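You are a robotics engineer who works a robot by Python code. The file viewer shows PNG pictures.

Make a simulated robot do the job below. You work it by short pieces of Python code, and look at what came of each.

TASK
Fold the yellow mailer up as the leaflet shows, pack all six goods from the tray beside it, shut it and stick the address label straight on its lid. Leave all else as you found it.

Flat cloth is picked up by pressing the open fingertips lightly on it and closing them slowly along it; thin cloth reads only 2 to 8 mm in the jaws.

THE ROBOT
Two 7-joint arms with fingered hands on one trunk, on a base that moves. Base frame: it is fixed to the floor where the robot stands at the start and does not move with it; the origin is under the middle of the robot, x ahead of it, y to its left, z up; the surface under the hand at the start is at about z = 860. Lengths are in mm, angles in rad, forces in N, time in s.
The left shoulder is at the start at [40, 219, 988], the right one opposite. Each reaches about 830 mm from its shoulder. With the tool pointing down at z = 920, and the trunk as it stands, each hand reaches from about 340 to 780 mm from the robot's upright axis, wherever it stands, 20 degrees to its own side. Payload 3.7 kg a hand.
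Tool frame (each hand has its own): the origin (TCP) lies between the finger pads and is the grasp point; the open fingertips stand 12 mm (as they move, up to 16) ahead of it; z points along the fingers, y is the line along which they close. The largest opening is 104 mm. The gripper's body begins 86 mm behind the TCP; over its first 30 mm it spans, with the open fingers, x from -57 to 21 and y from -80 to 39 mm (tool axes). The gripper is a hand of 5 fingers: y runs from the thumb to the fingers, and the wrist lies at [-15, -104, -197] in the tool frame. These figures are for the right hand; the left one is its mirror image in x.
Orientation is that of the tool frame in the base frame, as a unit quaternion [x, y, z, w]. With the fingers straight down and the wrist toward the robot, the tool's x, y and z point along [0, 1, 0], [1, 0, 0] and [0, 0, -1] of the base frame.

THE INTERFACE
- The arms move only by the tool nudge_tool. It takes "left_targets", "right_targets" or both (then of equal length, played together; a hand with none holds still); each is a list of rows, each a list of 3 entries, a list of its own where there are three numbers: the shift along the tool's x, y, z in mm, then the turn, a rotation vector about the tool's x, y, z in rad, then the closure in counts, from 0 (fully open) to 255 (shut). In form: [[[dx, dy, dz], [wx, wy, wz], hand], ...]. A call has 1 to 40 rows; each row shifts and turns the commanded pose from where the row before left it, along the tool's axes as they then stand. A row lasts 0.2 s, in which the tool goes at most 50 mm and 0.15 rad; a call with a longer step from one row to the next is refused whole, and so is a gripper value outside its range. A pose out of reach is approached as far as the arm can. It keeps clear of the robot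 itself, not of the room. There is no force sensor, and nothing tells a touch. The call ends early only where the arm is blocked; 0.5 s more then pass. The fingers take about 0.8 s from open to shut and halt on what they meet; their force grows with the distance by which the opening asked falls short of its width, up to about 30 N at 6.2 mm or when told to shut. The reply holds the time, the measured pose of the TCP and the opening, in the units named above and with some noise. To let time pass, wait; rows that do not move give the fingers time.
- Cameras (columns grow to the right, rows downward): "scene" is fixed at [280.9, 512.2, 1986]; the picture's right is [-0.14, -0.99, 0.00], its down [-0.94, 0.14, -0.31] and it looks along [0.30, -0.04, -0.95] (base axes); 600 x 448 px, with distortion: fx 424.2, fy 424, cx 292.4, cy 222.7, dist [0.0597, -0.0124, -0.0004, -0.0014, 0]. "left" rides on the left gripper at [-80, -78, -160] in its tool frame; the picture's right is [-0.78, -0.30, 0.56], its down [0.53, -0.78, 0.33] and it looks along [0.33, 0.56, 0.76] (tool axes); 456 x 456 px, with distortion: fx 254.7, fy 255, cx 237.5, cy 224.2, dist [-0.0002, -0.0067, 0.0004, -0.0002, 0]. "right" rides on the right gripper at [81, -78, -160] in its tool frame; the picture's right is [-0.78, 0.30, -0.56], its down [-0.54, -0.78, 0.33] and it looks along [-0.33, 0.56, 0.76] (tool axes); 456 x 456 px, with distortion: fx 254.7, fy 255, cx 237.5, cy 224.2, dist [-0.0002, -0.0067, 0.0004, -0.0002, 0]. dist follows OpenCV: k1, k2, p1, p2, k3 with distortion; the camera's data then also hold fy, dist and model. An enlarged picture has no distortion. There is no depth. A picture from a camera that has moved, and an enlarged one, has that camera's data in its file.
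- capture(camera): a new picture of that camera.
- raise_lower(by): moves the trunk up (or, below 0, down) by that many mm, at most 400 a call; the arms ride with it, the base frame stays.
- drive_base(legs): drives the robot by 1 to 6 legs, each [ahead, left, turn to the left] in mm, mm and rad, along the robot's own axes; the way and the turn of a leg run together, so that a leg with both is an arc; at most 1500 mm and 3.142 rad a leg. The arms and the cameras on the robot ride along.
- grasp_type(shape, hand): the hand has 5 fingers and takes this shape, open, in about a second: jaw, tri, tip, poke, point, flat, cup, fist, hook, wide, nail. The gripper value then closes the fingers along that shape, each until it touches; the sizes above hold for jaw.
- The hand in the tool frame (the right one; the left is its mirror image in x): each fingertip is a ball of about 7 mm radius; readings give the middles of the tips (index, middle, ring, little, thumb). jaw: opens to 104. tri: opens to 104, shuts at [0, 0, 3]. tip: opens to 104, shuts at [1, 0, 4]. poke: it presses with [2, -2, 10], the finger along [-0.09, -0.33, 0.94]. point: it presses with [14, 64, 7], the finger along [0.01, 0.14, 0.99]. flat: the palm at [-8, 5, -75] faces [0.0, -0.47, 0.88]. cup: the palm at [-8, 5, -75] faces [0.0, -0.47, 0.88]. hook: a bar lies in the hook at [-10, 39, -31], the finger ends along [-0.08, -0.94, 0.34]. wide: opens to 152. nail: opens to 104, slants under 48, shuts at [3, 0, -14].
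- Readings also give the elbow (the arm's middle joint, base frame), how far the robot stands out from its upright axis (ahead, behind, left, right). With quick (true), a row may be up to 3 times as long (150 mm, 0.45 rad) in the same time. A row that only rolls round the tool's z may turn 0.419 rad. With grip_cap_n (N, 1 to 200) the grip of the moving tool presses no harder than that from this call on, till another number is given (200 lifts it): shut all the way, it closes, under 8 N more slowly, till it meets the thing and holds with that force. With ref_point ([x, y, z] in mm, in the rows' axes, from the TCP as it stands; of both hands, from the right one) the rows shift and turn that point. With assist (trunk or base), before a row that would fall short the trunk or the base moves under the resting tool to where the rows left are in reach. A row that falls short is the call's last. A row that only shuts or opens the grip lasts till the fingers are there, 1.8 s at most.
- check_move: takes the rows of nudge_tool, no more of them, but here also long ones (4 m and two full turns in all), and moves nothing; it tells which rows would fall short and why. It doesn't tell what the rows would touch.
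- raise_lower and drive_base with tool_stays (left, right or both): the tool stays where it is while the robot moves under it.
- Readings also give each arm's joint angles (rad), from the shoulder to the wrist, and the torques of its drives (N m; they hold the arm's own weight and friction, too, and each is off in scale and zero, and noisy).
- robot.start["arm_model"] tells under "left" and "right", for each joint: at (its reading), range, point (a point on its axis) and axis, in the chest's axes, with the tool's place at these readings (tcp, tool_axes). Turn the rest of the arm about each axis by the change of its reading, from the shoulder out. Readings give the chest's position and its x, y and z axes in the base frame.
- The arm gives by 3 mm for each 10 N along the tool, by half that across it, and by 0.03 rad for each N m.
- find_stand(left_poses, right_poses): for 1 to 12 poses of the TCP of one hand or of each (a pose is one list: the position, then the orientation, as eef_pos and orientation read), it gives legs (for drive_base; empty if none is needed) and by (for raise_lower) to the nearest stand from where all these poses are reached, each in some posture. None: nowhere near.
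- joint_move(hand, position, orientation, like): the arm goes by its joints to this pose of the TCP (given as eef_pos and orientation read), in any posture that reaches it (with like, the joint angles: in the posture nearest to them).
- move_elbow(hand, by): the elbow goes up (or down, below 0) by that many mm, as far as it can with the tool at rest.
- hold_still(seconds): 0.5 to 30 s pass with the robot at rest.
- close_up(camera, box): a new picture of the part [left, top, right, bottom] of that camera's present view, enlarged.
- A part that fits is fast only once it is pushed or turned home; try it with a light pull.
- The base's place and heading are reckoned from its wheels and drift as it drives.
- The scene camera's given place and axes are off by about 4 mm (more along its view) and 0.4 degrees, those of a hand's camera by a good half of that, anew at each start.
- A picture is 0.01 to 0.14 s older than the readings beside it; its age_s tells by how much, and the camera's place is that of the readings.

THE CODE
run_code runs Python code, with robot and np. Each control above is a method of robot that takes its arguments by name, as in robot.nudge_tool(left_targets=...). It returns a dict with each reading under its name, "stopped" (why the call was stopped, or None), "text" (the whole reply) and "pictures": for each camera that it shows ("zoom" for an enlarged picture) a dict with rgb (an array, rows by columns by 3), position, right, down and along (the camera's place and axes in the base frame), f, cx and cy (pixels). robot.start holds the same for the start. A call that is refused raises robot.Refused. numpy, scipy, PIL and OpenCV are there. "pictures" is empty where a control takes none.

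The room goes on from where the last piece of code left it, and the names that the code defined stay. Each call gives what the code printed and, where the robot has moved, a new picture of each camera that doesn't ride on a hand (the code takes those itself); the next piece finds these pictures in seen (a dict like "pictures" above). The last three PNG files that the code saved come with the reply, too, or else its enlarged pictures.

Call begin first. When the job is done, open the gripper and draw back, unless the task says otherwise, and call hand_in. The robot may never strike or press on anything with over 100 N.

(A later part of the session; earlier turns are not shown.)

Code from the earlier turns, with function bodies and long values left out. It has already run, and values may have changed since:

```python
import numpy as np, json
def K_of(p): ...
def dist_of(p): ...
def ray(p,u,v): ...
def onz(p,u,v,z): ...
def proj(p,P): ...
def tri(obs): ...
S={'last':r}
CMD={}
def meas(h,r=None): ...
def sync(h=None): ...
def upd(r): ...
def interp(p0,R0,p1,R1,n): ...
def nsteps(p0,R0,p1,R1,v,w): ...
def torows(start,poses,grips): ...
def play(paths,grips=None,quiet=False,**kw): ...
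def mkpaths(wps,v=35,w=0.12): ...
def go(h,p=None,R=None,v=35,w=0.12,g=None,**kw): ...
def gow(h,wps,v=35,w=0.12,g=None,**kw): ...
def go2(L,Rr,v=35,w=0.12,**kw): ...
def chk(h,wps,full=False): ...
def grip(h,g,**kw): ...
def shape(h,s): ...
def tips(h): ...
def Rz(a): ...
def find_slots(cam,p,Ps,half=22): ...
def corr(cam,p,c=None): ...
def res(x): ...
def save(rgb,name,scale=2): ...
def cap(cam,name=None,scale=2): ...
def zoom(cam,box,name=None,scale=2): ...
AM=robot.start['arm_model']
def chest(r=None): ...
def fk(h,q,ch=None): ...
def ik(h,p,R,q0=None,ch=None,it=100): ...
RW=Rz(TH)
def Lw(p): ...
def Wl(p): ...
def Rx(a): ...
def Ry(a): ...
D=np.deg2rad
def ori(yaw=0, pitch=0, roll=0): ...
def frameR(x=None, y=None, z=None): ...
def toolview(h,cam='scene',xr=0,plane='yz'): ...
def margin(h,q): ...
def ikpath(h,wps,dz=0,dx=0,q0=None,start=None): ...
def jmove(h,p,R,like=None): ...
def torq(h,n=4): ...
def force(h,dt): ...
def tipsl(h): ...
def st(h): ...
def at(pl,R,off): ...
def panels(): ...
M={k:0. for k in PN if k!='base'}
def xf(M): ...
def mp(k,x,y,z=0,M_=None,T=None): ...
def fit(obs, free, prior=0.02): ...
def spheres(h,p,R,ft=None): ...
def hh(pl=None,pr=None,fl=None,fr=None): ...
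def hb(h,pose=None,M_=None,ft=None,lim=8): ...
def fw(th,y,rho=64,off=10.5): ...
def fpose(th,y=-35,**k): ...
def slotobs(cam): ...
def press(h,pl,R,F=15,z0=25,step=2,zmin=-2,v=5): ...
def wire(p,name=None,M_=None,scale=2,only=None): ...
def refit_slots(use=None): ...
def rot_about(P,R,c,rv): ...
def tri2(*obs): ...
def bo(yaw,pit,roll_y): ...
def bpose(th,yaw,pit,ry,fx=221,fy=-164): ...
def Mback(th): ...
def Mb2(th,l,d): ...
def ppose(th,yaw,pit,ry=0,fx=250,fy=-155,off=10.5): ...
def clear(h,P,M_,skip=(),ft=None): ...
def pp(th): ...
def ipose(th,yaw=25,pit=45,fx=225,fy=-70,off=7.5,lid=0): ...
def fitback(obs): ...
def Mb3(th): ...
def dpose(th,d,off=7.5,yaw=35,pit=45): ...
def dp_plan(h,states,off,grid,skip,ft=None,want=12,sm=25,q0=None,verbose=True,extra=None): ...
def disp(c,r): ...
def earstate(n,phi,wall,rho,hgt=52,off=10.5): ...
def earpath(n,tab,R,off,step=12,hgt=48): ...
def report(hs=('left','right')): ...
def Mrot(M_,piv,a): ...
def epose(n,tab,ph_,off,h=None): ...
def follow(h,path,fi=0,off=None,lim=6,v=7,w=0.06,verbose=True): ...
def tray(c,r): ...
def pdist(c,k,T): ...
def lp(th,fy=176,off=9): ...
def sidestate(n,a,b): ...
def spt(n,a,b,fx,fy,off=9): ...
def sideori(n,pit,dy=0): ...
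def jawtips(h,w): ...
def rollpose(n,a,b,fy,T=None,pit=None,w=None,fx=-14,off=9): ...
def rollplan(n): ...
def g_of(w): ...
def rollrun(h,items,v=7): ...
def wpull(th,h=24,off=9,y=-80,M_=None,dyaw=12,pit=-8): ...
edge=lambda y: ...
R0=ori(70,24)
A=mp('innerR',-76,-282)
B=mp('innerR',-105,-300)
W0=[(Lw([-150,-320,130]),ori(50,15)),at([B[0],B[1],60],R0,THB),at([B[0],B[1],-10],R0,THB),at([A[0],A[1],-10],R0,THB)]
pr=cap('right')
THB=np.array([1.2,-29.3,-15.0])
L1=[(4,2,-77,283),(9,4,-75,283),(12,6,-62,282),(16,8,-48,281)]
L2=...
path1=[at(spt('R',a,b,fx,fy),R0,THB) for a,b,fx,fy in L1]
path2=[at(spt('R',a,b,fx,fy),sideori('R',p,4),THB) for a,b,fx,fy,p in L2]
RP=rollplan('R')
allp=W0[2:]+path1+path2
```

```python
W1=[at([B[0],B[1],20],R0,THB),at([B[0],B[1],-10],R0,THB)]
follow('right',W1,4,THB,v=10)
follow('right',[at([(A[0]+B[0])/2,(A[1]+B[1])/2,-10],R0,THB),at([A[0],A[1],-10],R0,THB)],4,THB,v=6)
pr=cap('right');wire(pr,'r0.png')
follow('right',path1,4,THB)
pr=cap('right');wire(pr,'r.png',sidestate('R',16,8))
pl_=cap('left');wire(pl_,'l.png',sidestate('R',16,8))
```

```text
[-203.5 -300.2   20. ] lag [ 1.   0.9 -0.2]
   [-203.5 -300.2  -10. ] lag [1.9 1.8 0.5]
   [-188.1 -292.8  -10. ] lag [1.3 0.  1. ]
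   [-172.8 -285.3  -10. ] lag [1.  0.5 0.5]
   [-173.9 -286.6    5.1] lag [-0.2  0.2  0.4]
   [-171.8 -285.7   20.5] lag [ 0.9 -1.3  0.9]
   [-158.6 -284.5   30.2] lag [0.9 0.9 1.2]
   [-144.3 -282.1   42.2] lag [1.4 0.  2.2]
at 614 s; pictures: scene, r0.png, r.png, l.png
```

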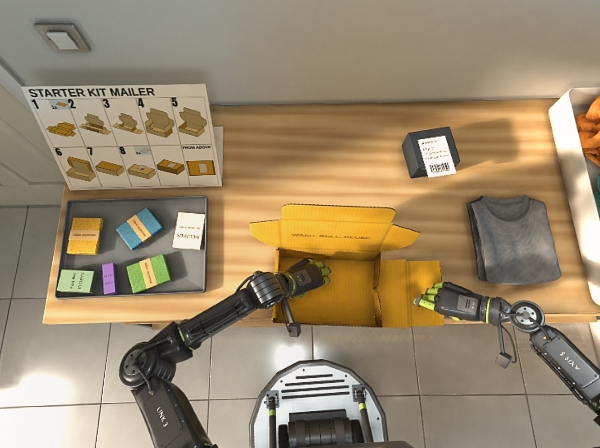

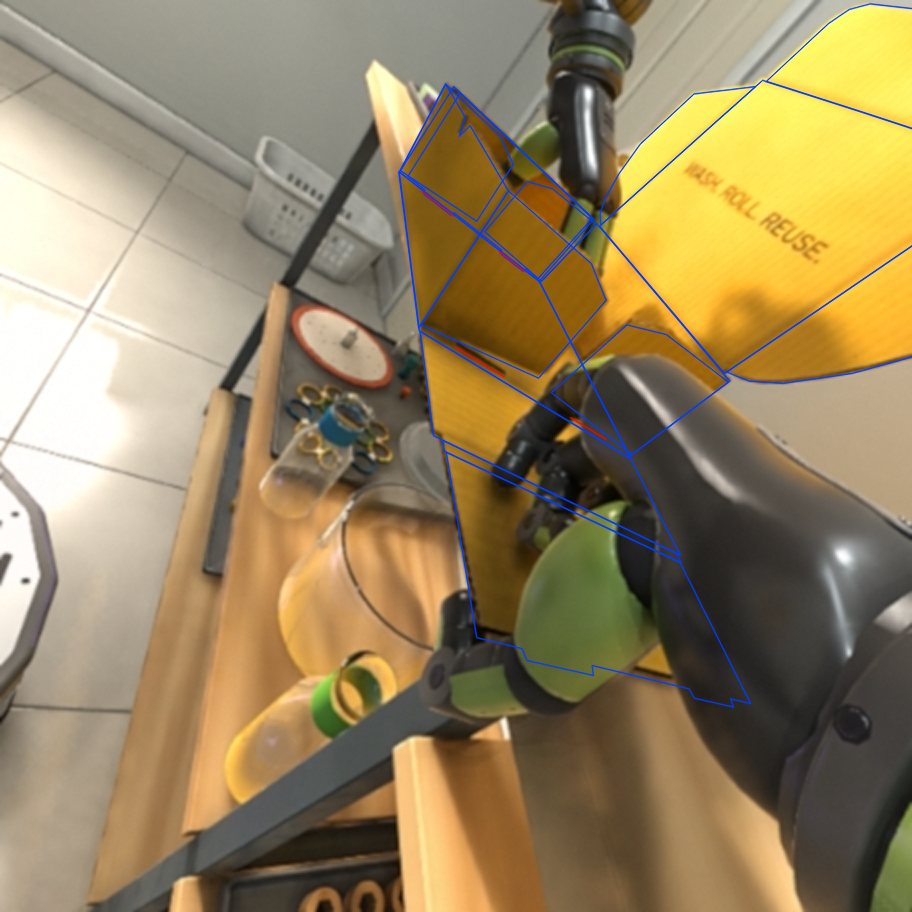

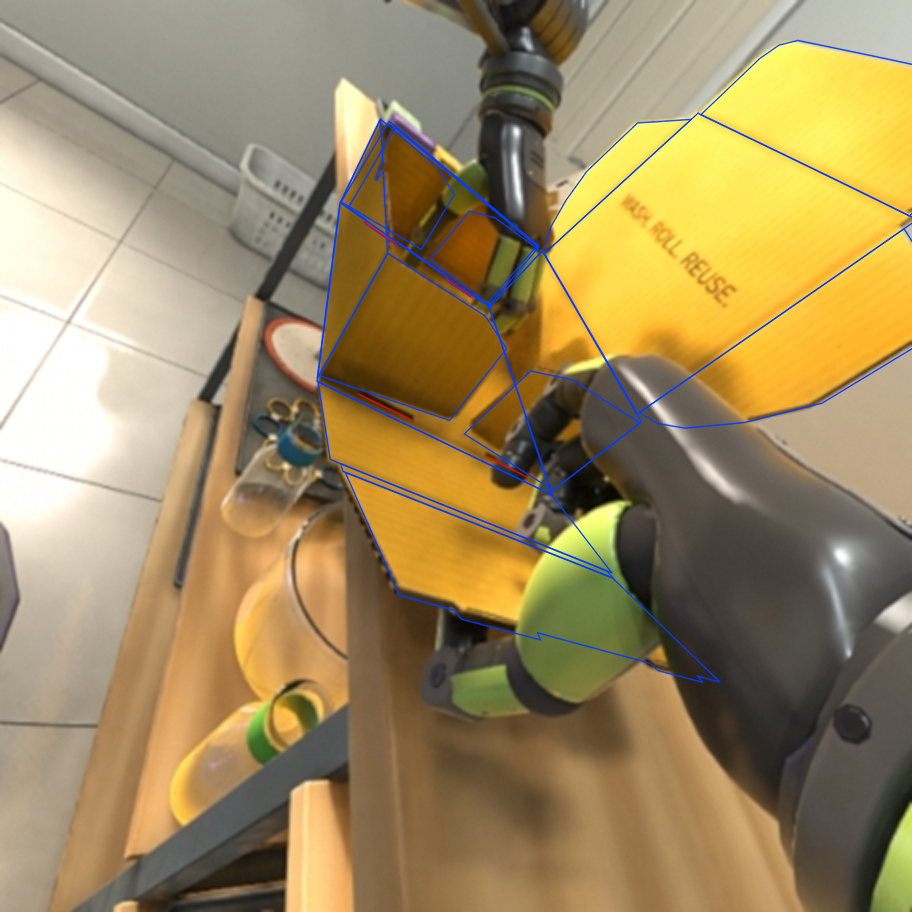

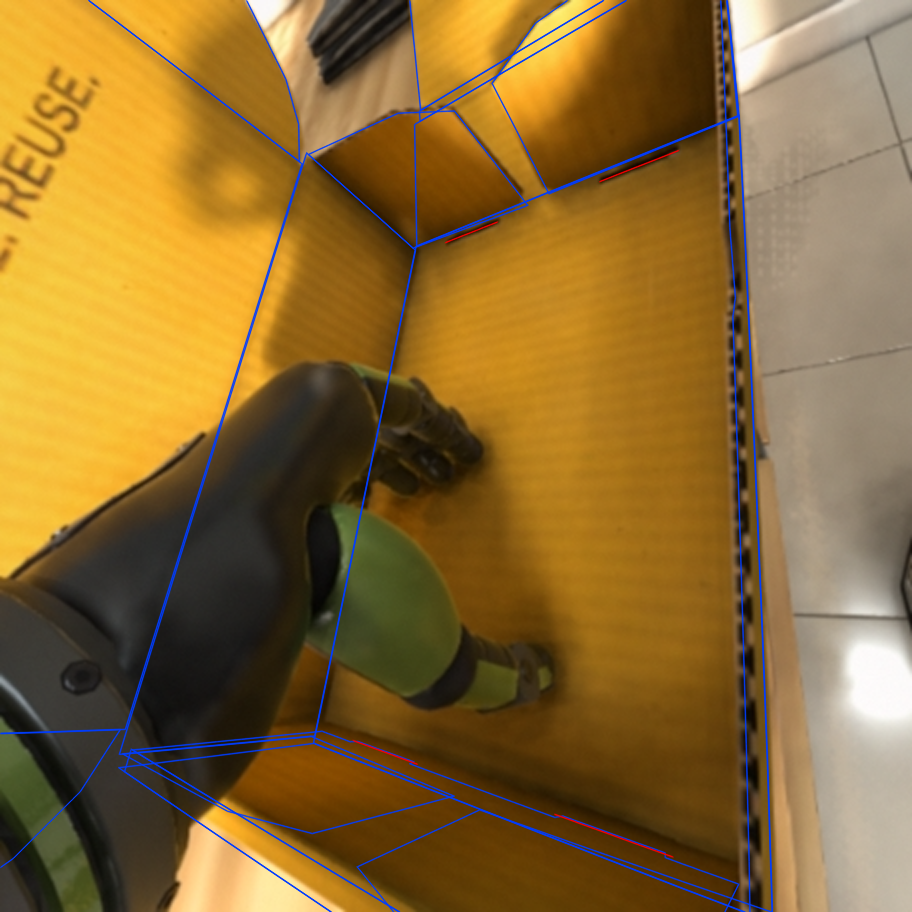

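```python
follow('right',path2[:4],4,THB)
Ms=sidestate('R',58,15)
pr=cap('right');wire(pr,'r.png',Ms)
pl_=cap('left');wire(pl_,'l.png',Ms)
```

```text
[-135.5 -274.9   63.7] lag [ 1.1 -0.2  1.6]
   [-128.  -261.4   87.8] lag [ 1.1 -0.5 -0.6]
   [-121.8 -239.5  112.3] lag [ 0.9 -0.5 -0.5]
   [-117.1 -213.6  130.6] lag [ 1.  -0.4  0.5]
at 619 s; pictures: scene, r.png, l.png
```

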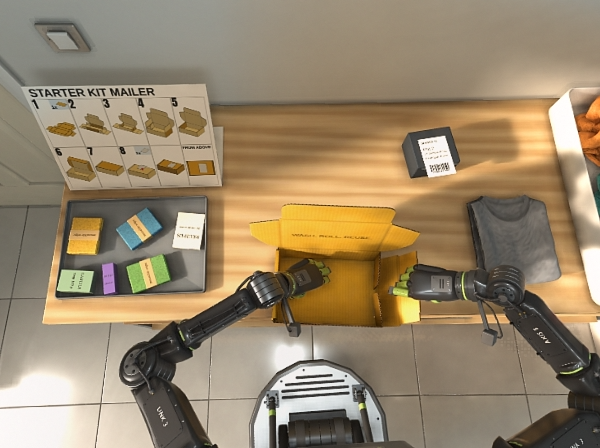

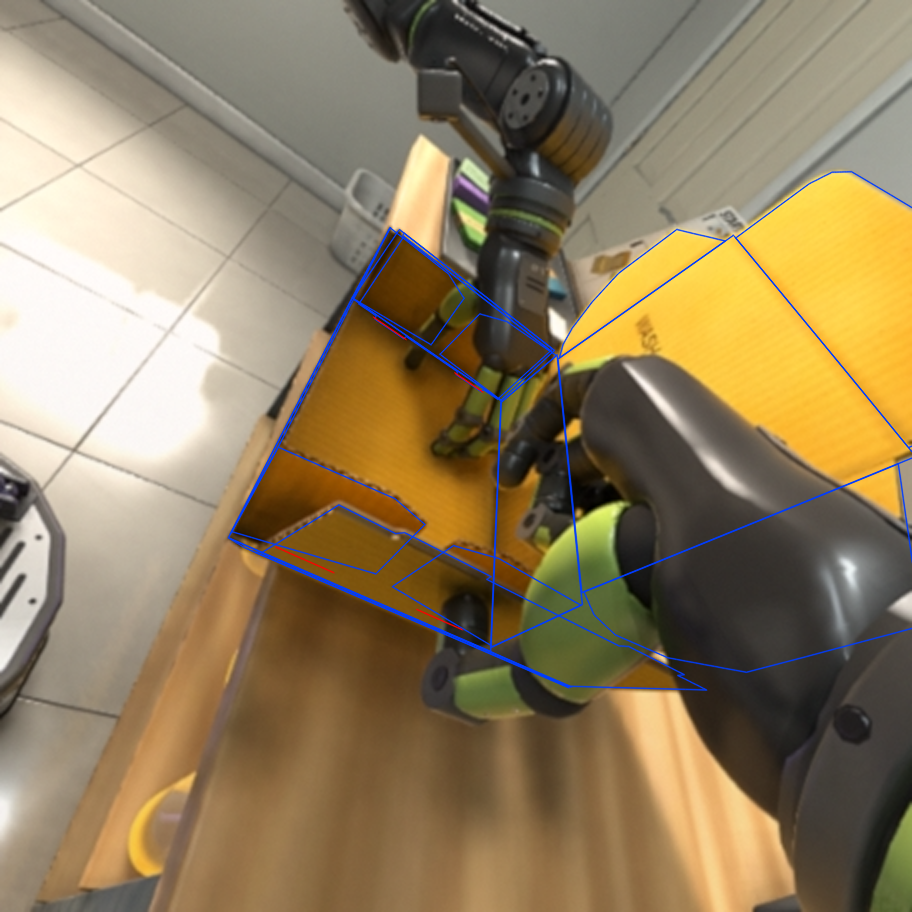

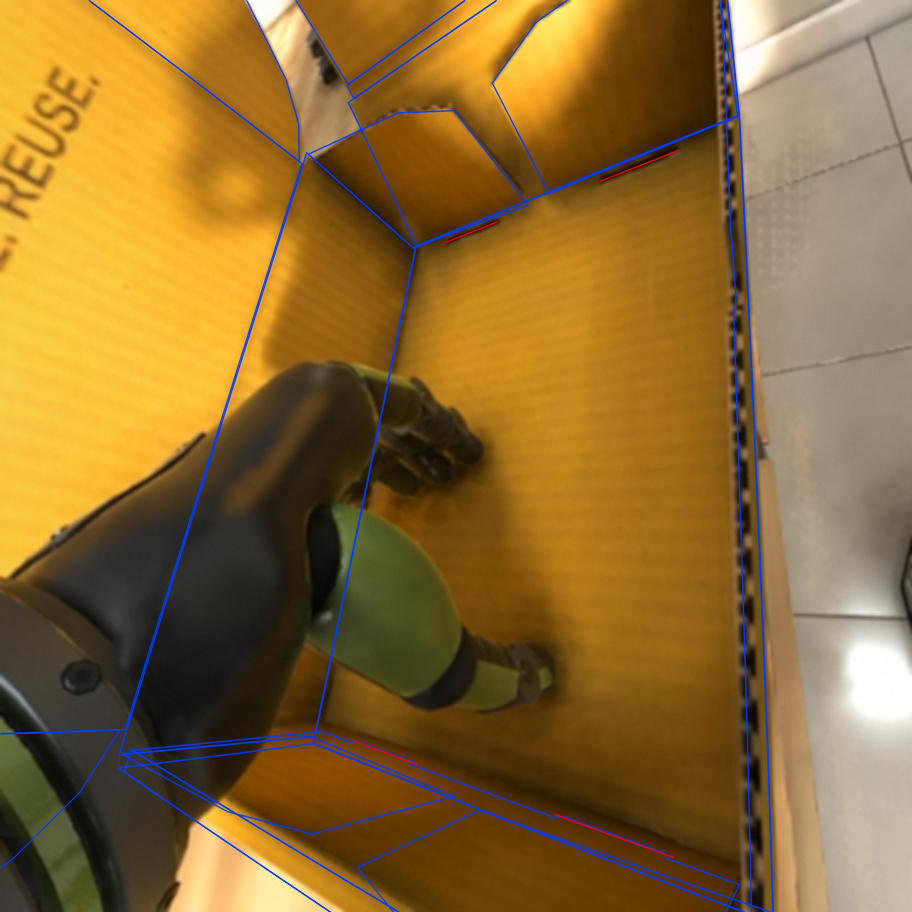

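```python
ok=follow('right',path2[4:],4,THB)
Ms=sidestate('R',88,16)
pl_=cap('left');wire(pl_,'l0.png',Ms)
if ok:
    back=[(80,14,-28,281,12),(70,10,-28,281,14),(58,4,-28,281,17),(48,0,-28,281,20),(42,0,-28,281,21)]
    follow('right',[at(spt('R',a,b,fx,fy),sideori('R',p,4),THB) for a,b,fx,fy,p in back],4,THB,v=9,verbose=False)
    M.update(sidestate('R',50,-1))
    pr=cap('right');wire(pr,'r.png')
    pl_=cap('left');wire(pl_,'l.png')
```

```text
[-114.  -184.2  142.8] lag [ 2.3 -0.1 -0.1]
   [-111.4 -159.2  147.9] lag [ 0.  -1.1  0.2]
   [-109.3 -138.7  148.8] lag [ 0.  -0.1  1.2]
at 630 s; pictures: scene, l0.png, r.png, l.png
```

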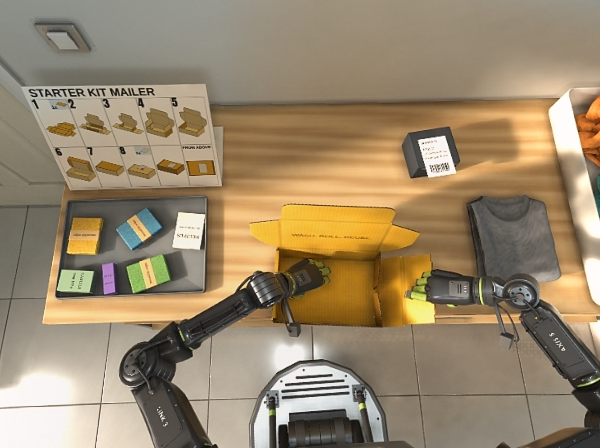

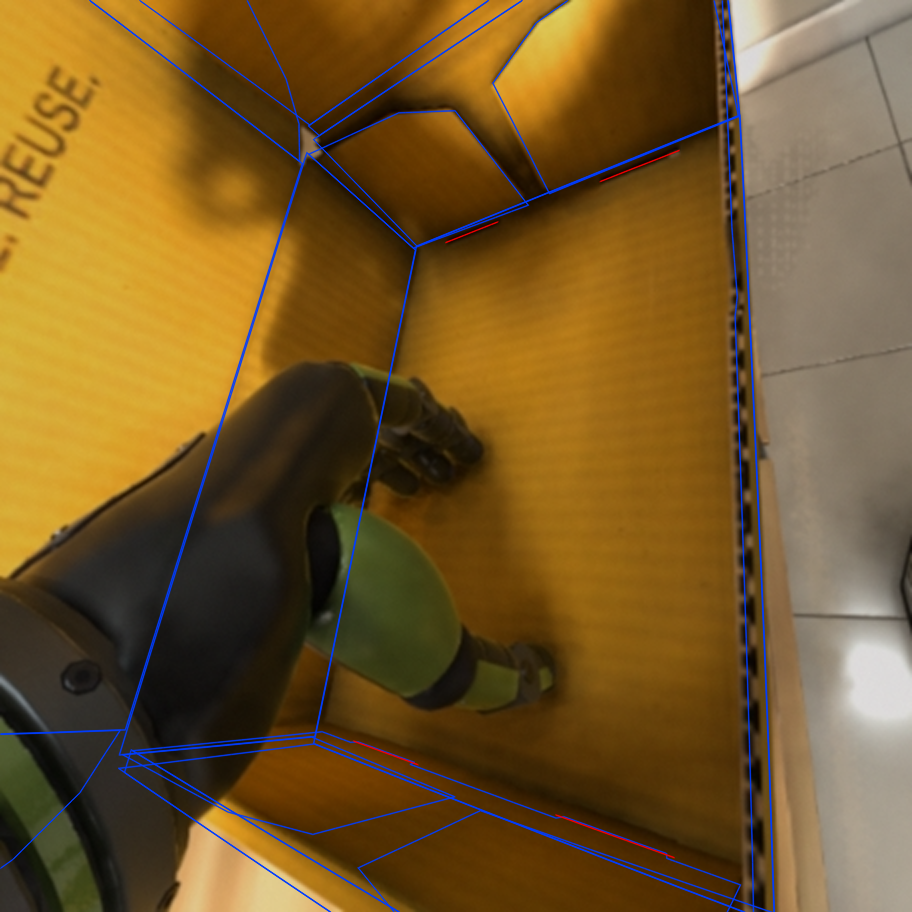

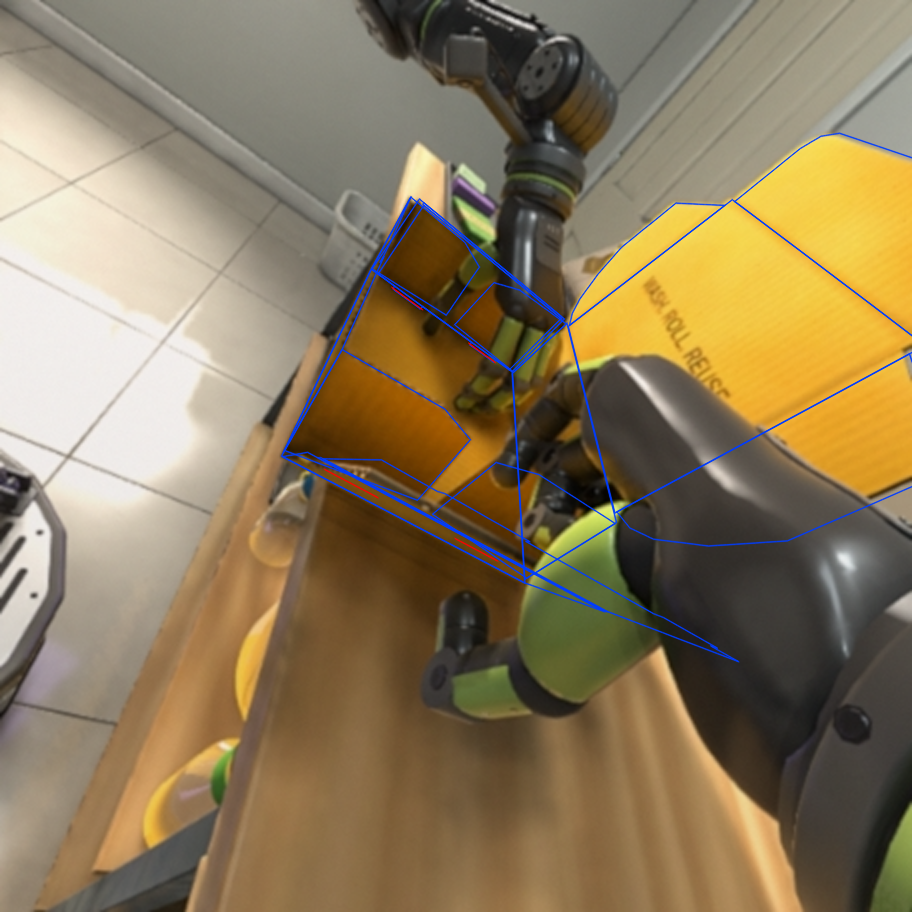

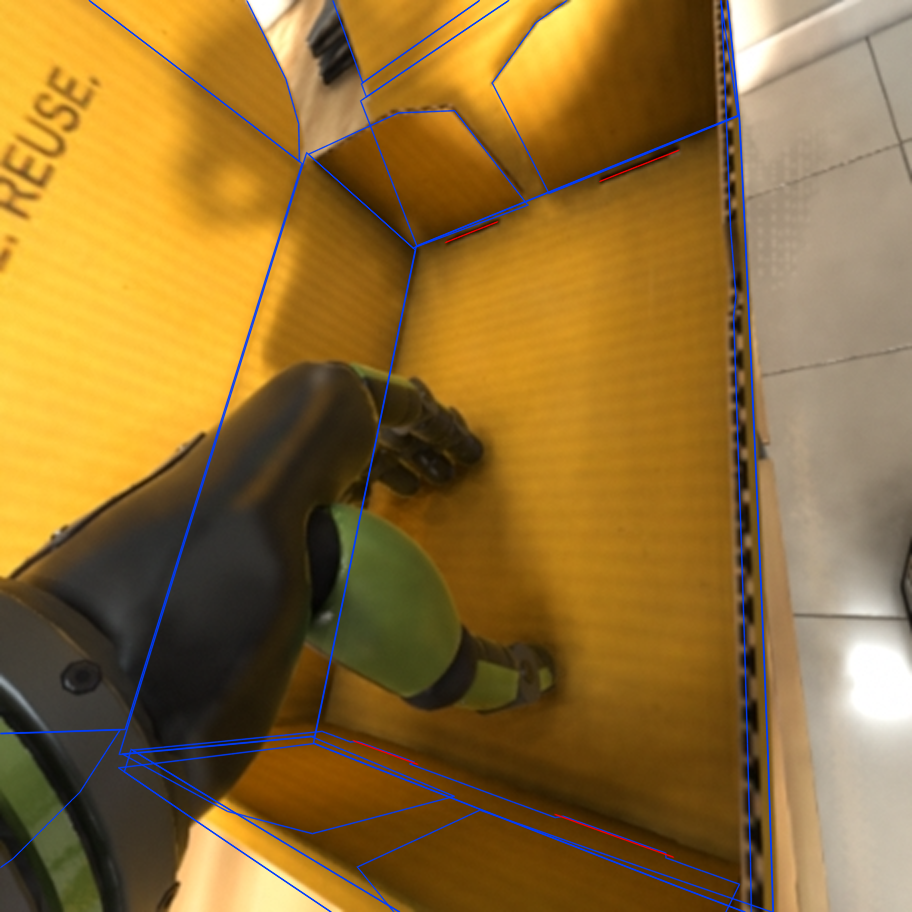

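```python
p,R=CMD['right'];pl=Wl(p)
out=Rz(D(M['yaw'])).apply([0,-1,0])
w1=(Lw(pl+out*36+[0,0,42]),R);w2=(Lw(pl+out*110+[0,0,60]),R)
print(hb('right',w1),hb('right',w2))
gow('right',[w1,w2],v=12)
shape('right','jaw');grip('right',g_of(40),grip_cap_n=25)
RP=rollplan('R')
P0=RP[0][0];print(Wl(P0[0]),Wl(CMD['right'][0]))
mid=(P0[0]+RW.apply(out*30),P0[1])
for pp,RR in interp(*CMD['right'],*mid,5)+[P0]: print(hb('right',(pp,RR),lim=25))
ps=zoom('scene',[240,200,460,340]);wire(ps,'s.png')
```

```text
{} {}
right at [-125.6 -333.9  148.9] err [ 0.6  1.2 -0.7] rot [-0.003, -0.0, -0.002] w 42.5 q [0.54, 1.52, -0.52, 1.72, -0.63, 1.29, 1.78]
right jaw [[6.1, 56.6, 4.2], [-11.4, 55.0, 4.3], [-29.3, 52.9, 0.7], [-42.6, 49.3, -14.9], [-0.2, -58.4, 2.2]] None
right at [-125.5 -333.8  148.7] err [ 0.6  1.3 -0.9] rot [-0.005, -0.0, -0.002] w 40.1 q [0.54, 1.52, -0.52, 1.72, -0.63, 1.29, 1.78]
[-109.8 -279.7   79.2] [-126.2 -335.   149.6]
{}
{}
{}
{}
{}
{'innerR': (11, 20)}
at 635 s; pictures: scene, s.png
```

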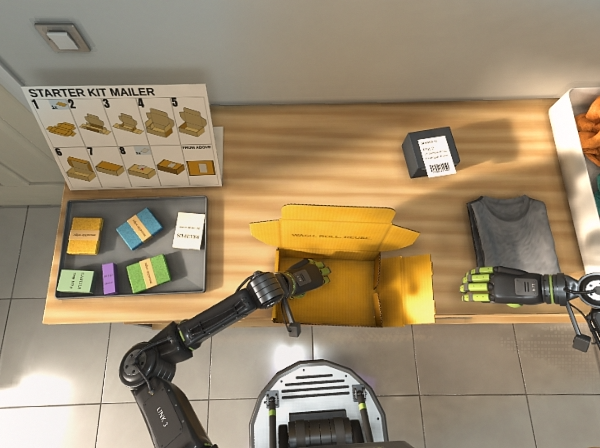

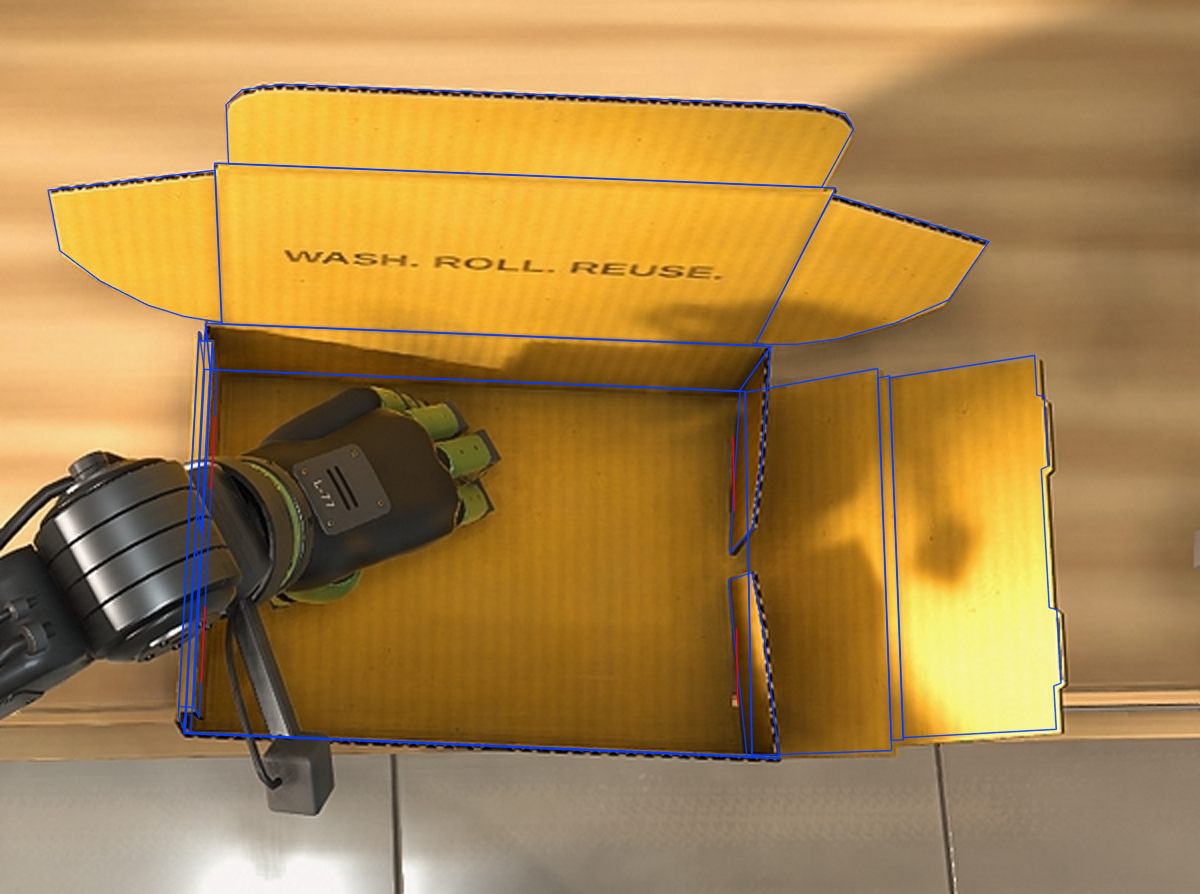

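```python
gow('right',[mid,P0],v=15)
ok=rollrun('right',RP[1:12])
Ms=RP[11][3]
pr=cap('right');wire(pr,'r.png',Ms)
pl_=cap('left');wire(pl_,'l.png',Ms)
st('right')
```

```text
right at [-108.4 -278.4   79. ] err [ 1.5  1.3 -0.2] rot [0.001, -0.003, -0.0] w 40.2 q [0.36, 1.18, -0.6, 1.42, -0.26, 1.4, 1.31]
a,b 50 -1.0 err [0.8 0.5 0.6] w 40.2 40
a,b 60 6.0 err [1.2 0.3 0.5] w 40.2 40
a,b 70 11.0 err [1.4 1.2 1.8] w 40.6 40
a,b 80 14.0 err [1.5 0.1 2.3] w 48.5 48
a,b 89 16.0 err [ 0.3 -0.3  1.8] w 56.6 56
a,b 90 30.0 err [1.9 1.2 1.3] w 64.9 66
a,b 90 45.0 err [0.7 0.8 3.2] w 75.1 75
a,b 90 58.0 err [0.5 0.9 2.1] w 75.1 75
a,b 90 70.0 err [0.8 0.  0.9] w 74.1 75
a,b 90 80.0 err [0.1 1.1 2.8] w 66.5 70
a,b 90 90.0 err [1.  2.3 3.1] w 70.2 70
right tcp [ -92.  -114.9   83.1] cmd [ -93.  -117.2   80. ] rot [0.003, 0.001, -0.001] w 70.2 tips [[-93, -75, 97], [-77, -75, 97], [-61, -79, 100], [-47, -87, 111], [-96, -153, 63]]
at 648 s; pictures: scene, r.png, l.png
```

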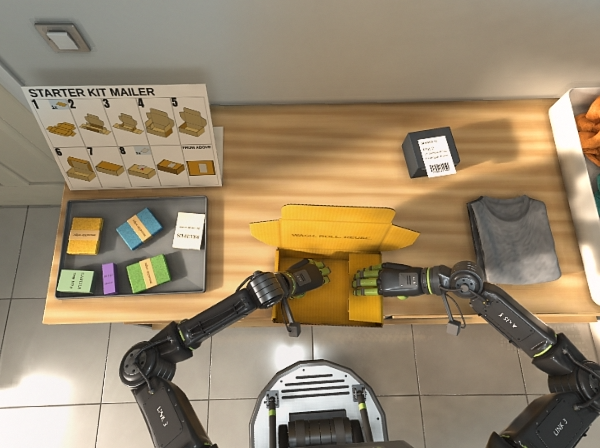

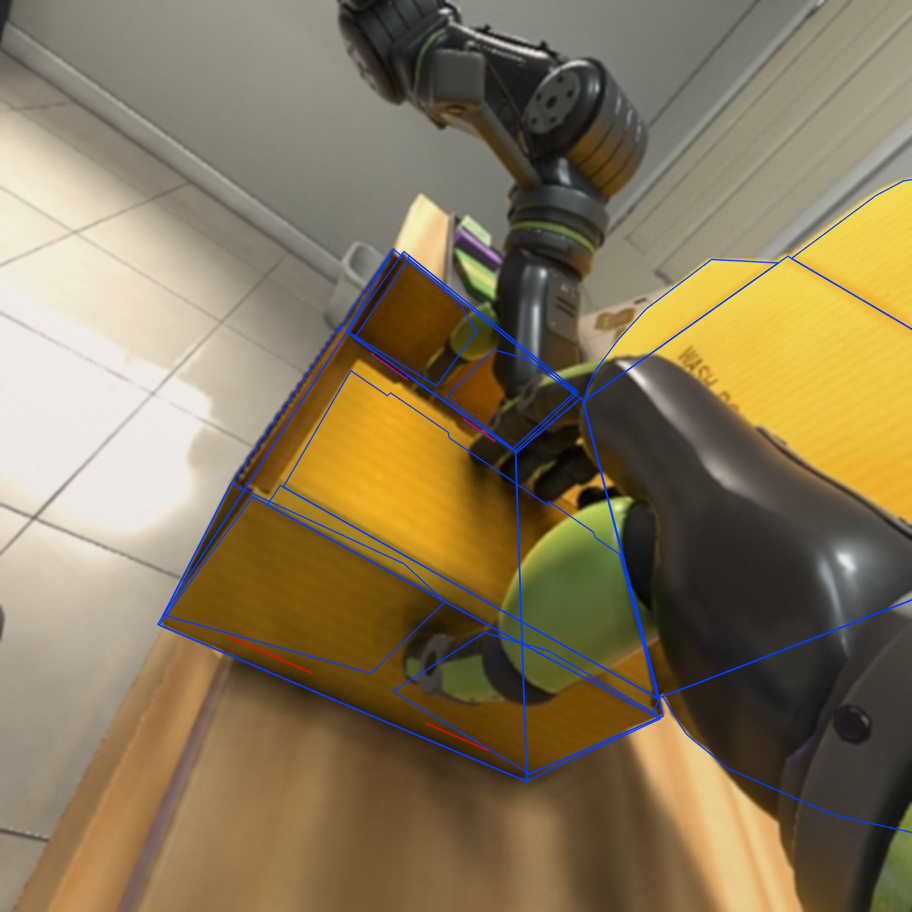

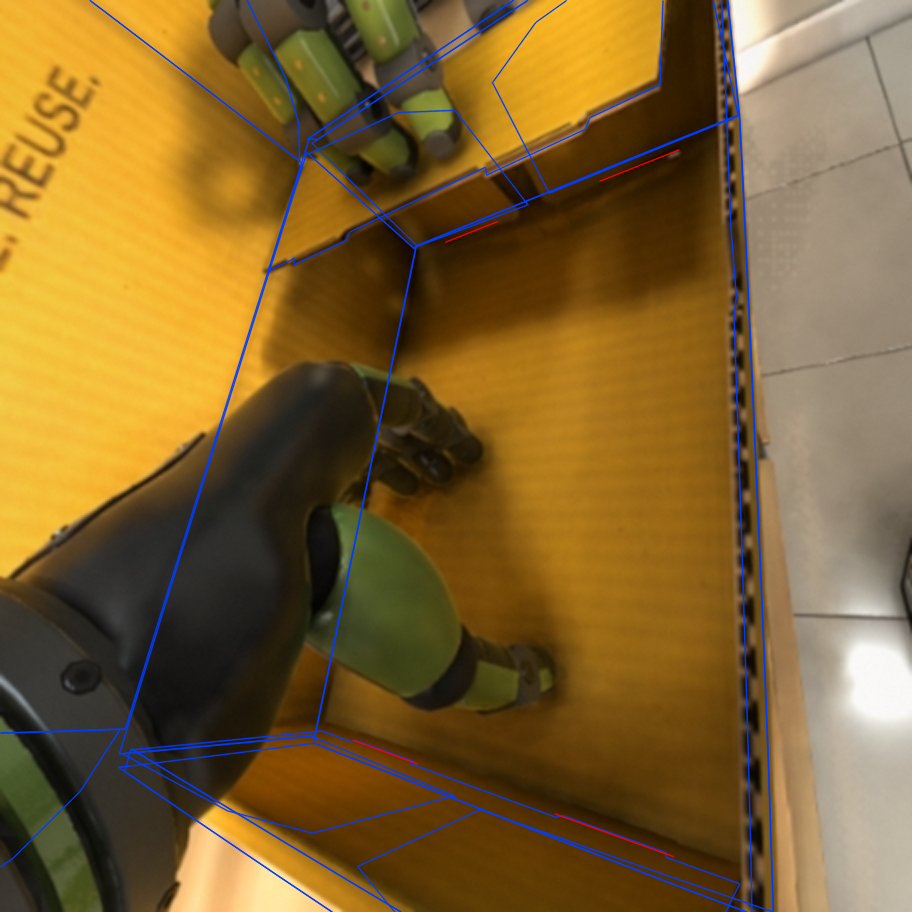

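```python
ok=rollrun('right',RP[12:17])
Ms=RP[16][3]
pl_=zoom('left',[130,0,400,170]);wire(pl_,'l.png',Ms)
pr=cap('right');wire(pr,'r.png',Ms)
st('right');print(S['last']['right_joint angles'])
```

```text
a,b 90 102.0 err [0.2 0.2 3.2] w 66.2 66
a,b 90 115.0 err [2.4 2.  4. ] w 62.7 61
a,b 90 128.0 err [0.1 1.  1.7] w 51.1 53
a,b 90 140.0 err [0.  1.5 4.1] w 39.6 44
a,b 90 150.0 err [ 0.2 -1.4  4.7] w 32.0 35
right tcp [ -94.  -130.4   49.3] cmd [ -94.2 -129.    44.6] rot [0.001, -0.004, -0.005] w 32.0 tips [[-97, -110, 47], [-80, -110, 47], [-65, -112, 50], [-50, -112, 62], [-96, -150, 47]]
[1.131, 0.953, -1.201, 1.955, -1.464, 1.103, 2.56]
at 653 s; pictures: scene, l.png, r.png
```

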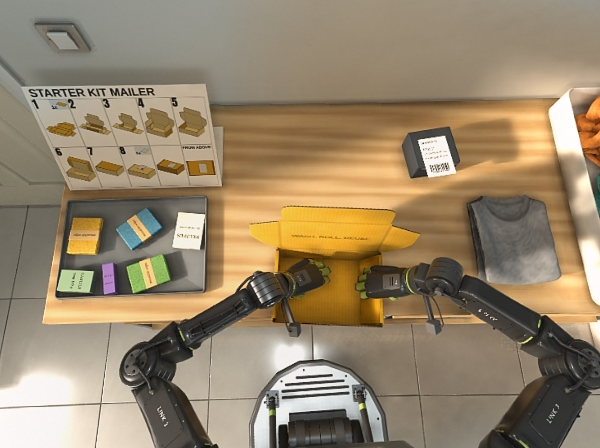

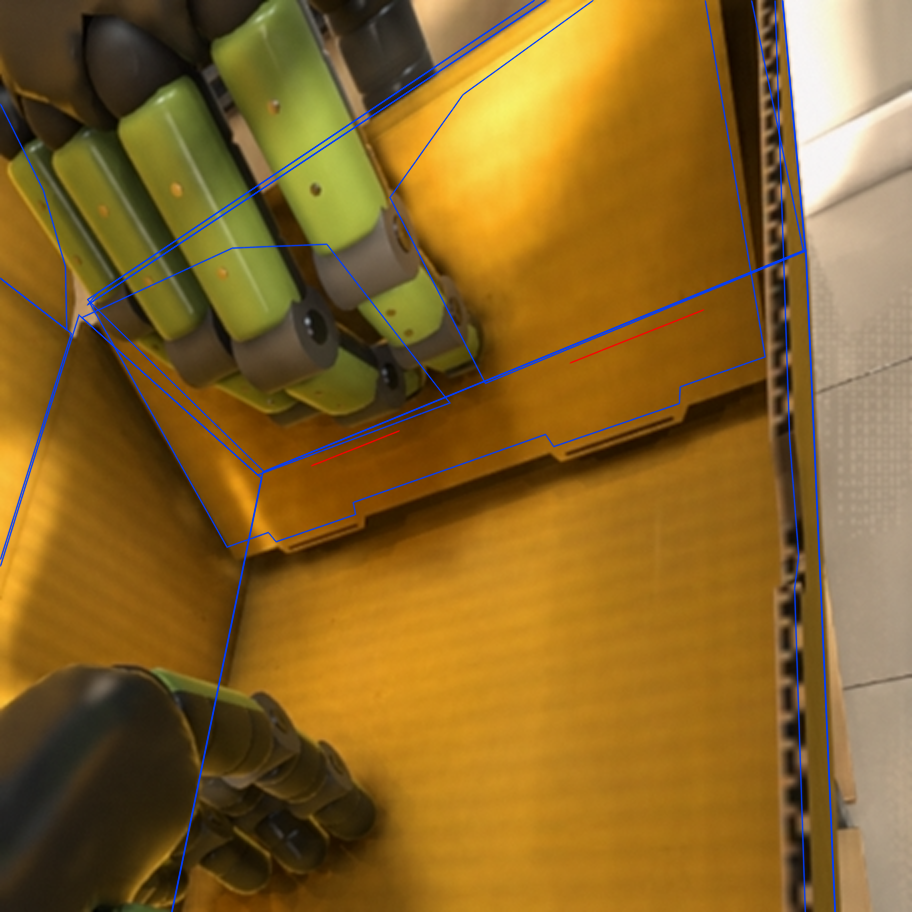

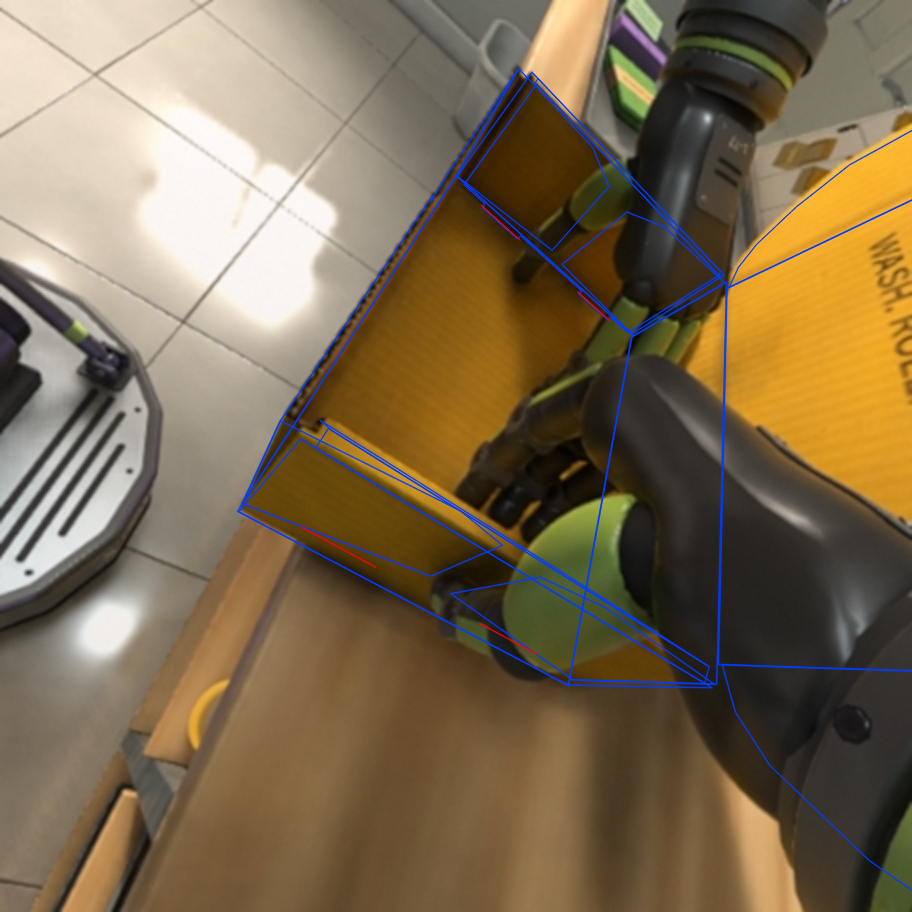

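```python
Pt=mp('base',-14,-128.5,45.5)
go('right',Lw(Pt),sideori('R',0),v=4,g=g_of(24),grip_cap_n=28)
grip('right',255,grip_cap_n=28)
st('right')
pl_=zoom('left',[130,0,400,170]);wire(pl_,'l.png',sidestate('R',90,180))
```

```text
right at [ -94.2 -136.9   49. ] err [1.  2.2 2.2] rot [0.004, -0.002, 0.005] w 22.9 q [1.12, 0.97, -1.2, 1.95, -1.44, 1.11, 2.53]
right at [ -95.3 -137.3   49.1] err [-0.1  1.8  2.3] rot [0.004, -0.002, 0.007] w 17.6 q [1.13, 0.97, -1.2, 1.95, -1.44, 1.11, 2.52]
right tcp [ -95.3 -137.3   49.1] cmd [ -95.2 -139.    46.8] rot [0.004, -0.002, 0.007] w 17.6 tips [[-98, -120, 45], [-82, -122, 46], [-66, -124, 49], [-51, -127, 62], [-97, -149, 47]]
at 655 s; pictures: scene, l.png
```

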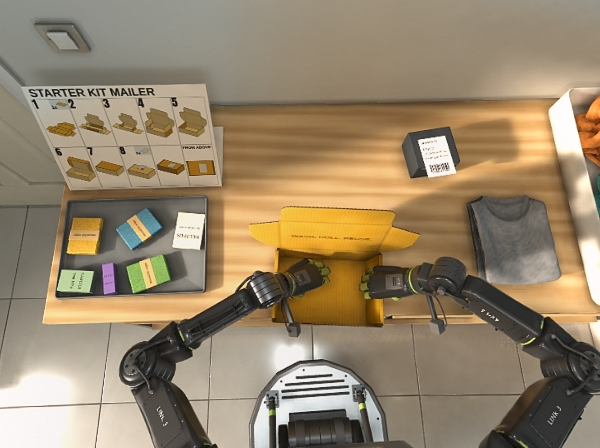

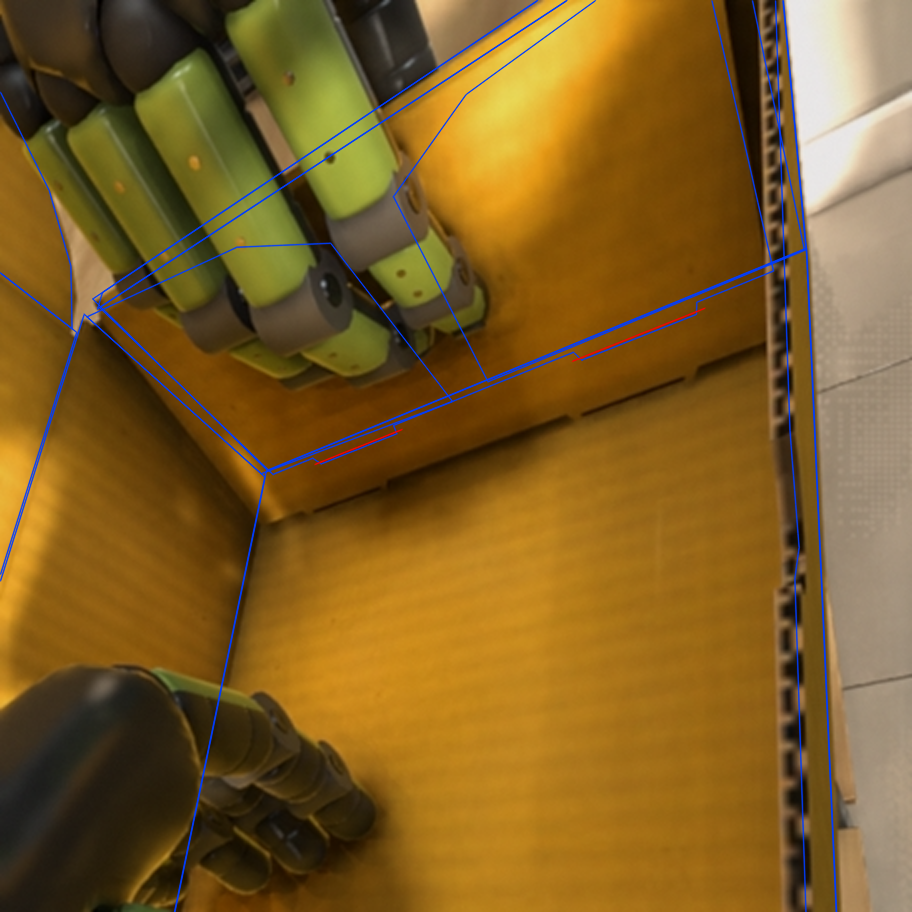

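```python
for pit in (6,12,18):
    go('right',Lw(Pt),sideori('R',pit),v=4,w=0.04,quiet=True)
    w=S['last']['right_width'];print(pit,w,Wl(meas('right')[0]))
    if w<10.5: break
st('right')
pl_=zoom('left',[130,0,400,170]);wire(pl_,'l.png',sidestate('R',90,180))
```

```text
6 16.9 [ -96.4 -139.    47. ]
12 16.1 [ -95.2 -140.1   47.1]
18 12.2 [ -94.8 -141.    47.4]
right tcp [ -94.8 -141.    47.4] cmd [ -95.2 -139.    46.8] rot [-0.01, 0.005, 0.005] w 12.2 tips [[-99, -130, 47], [-82, -131, 48], [-66, -132, 52], [-51, -135, 63], [-96, -148, 44]]
at 658 s; pictures: scene, l.png
```

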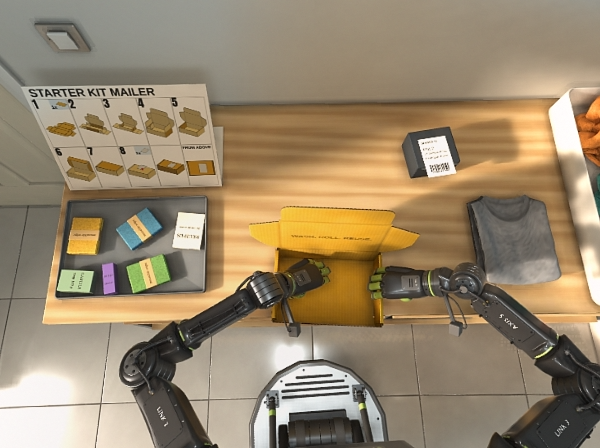

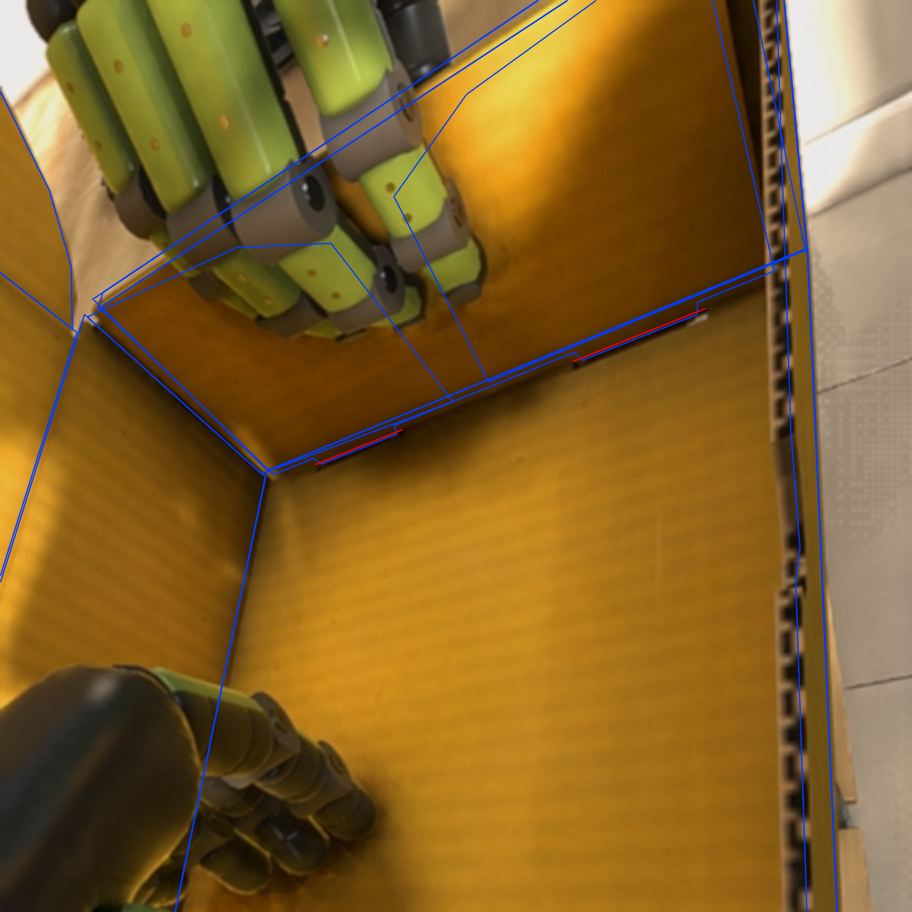

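```python
go('right',Lw(Pt),sideori('R',2),v=4,w=0.05,quiet=True);print(S['last']['right_width'])
grip('right',150)
go('right',Lw(Pt+[0,0,75]),v=12)
M.update(sidestate('R',90,180))
pl_=zoom('left',[150,50,370,150],'l0.png');wire(pl_,'l.png')
ps=zoom('scene',[240,200,460,340]);wire(ps,'s.png')
```

```text
9.1
right at [ -94.8 -138.3   48.3] err [0.4 0.7 1.5] rot [0.003, 0.001, 0.001] w 43.0 q [1.1, 0.99, -1.18, 1.95, -1.42, 1.09, 2.5]
right at [ -94.7 -137.8  122.1] err [0.6 1.2 0.3] rot [0.003, -0.001, 0.001] w 43.3 q [1.24, 0.98, -1.1, 1.97, -1.32, 1.22, 2.59]
at 663 s; pictures: scene, l0.png, l.png, s.png
```

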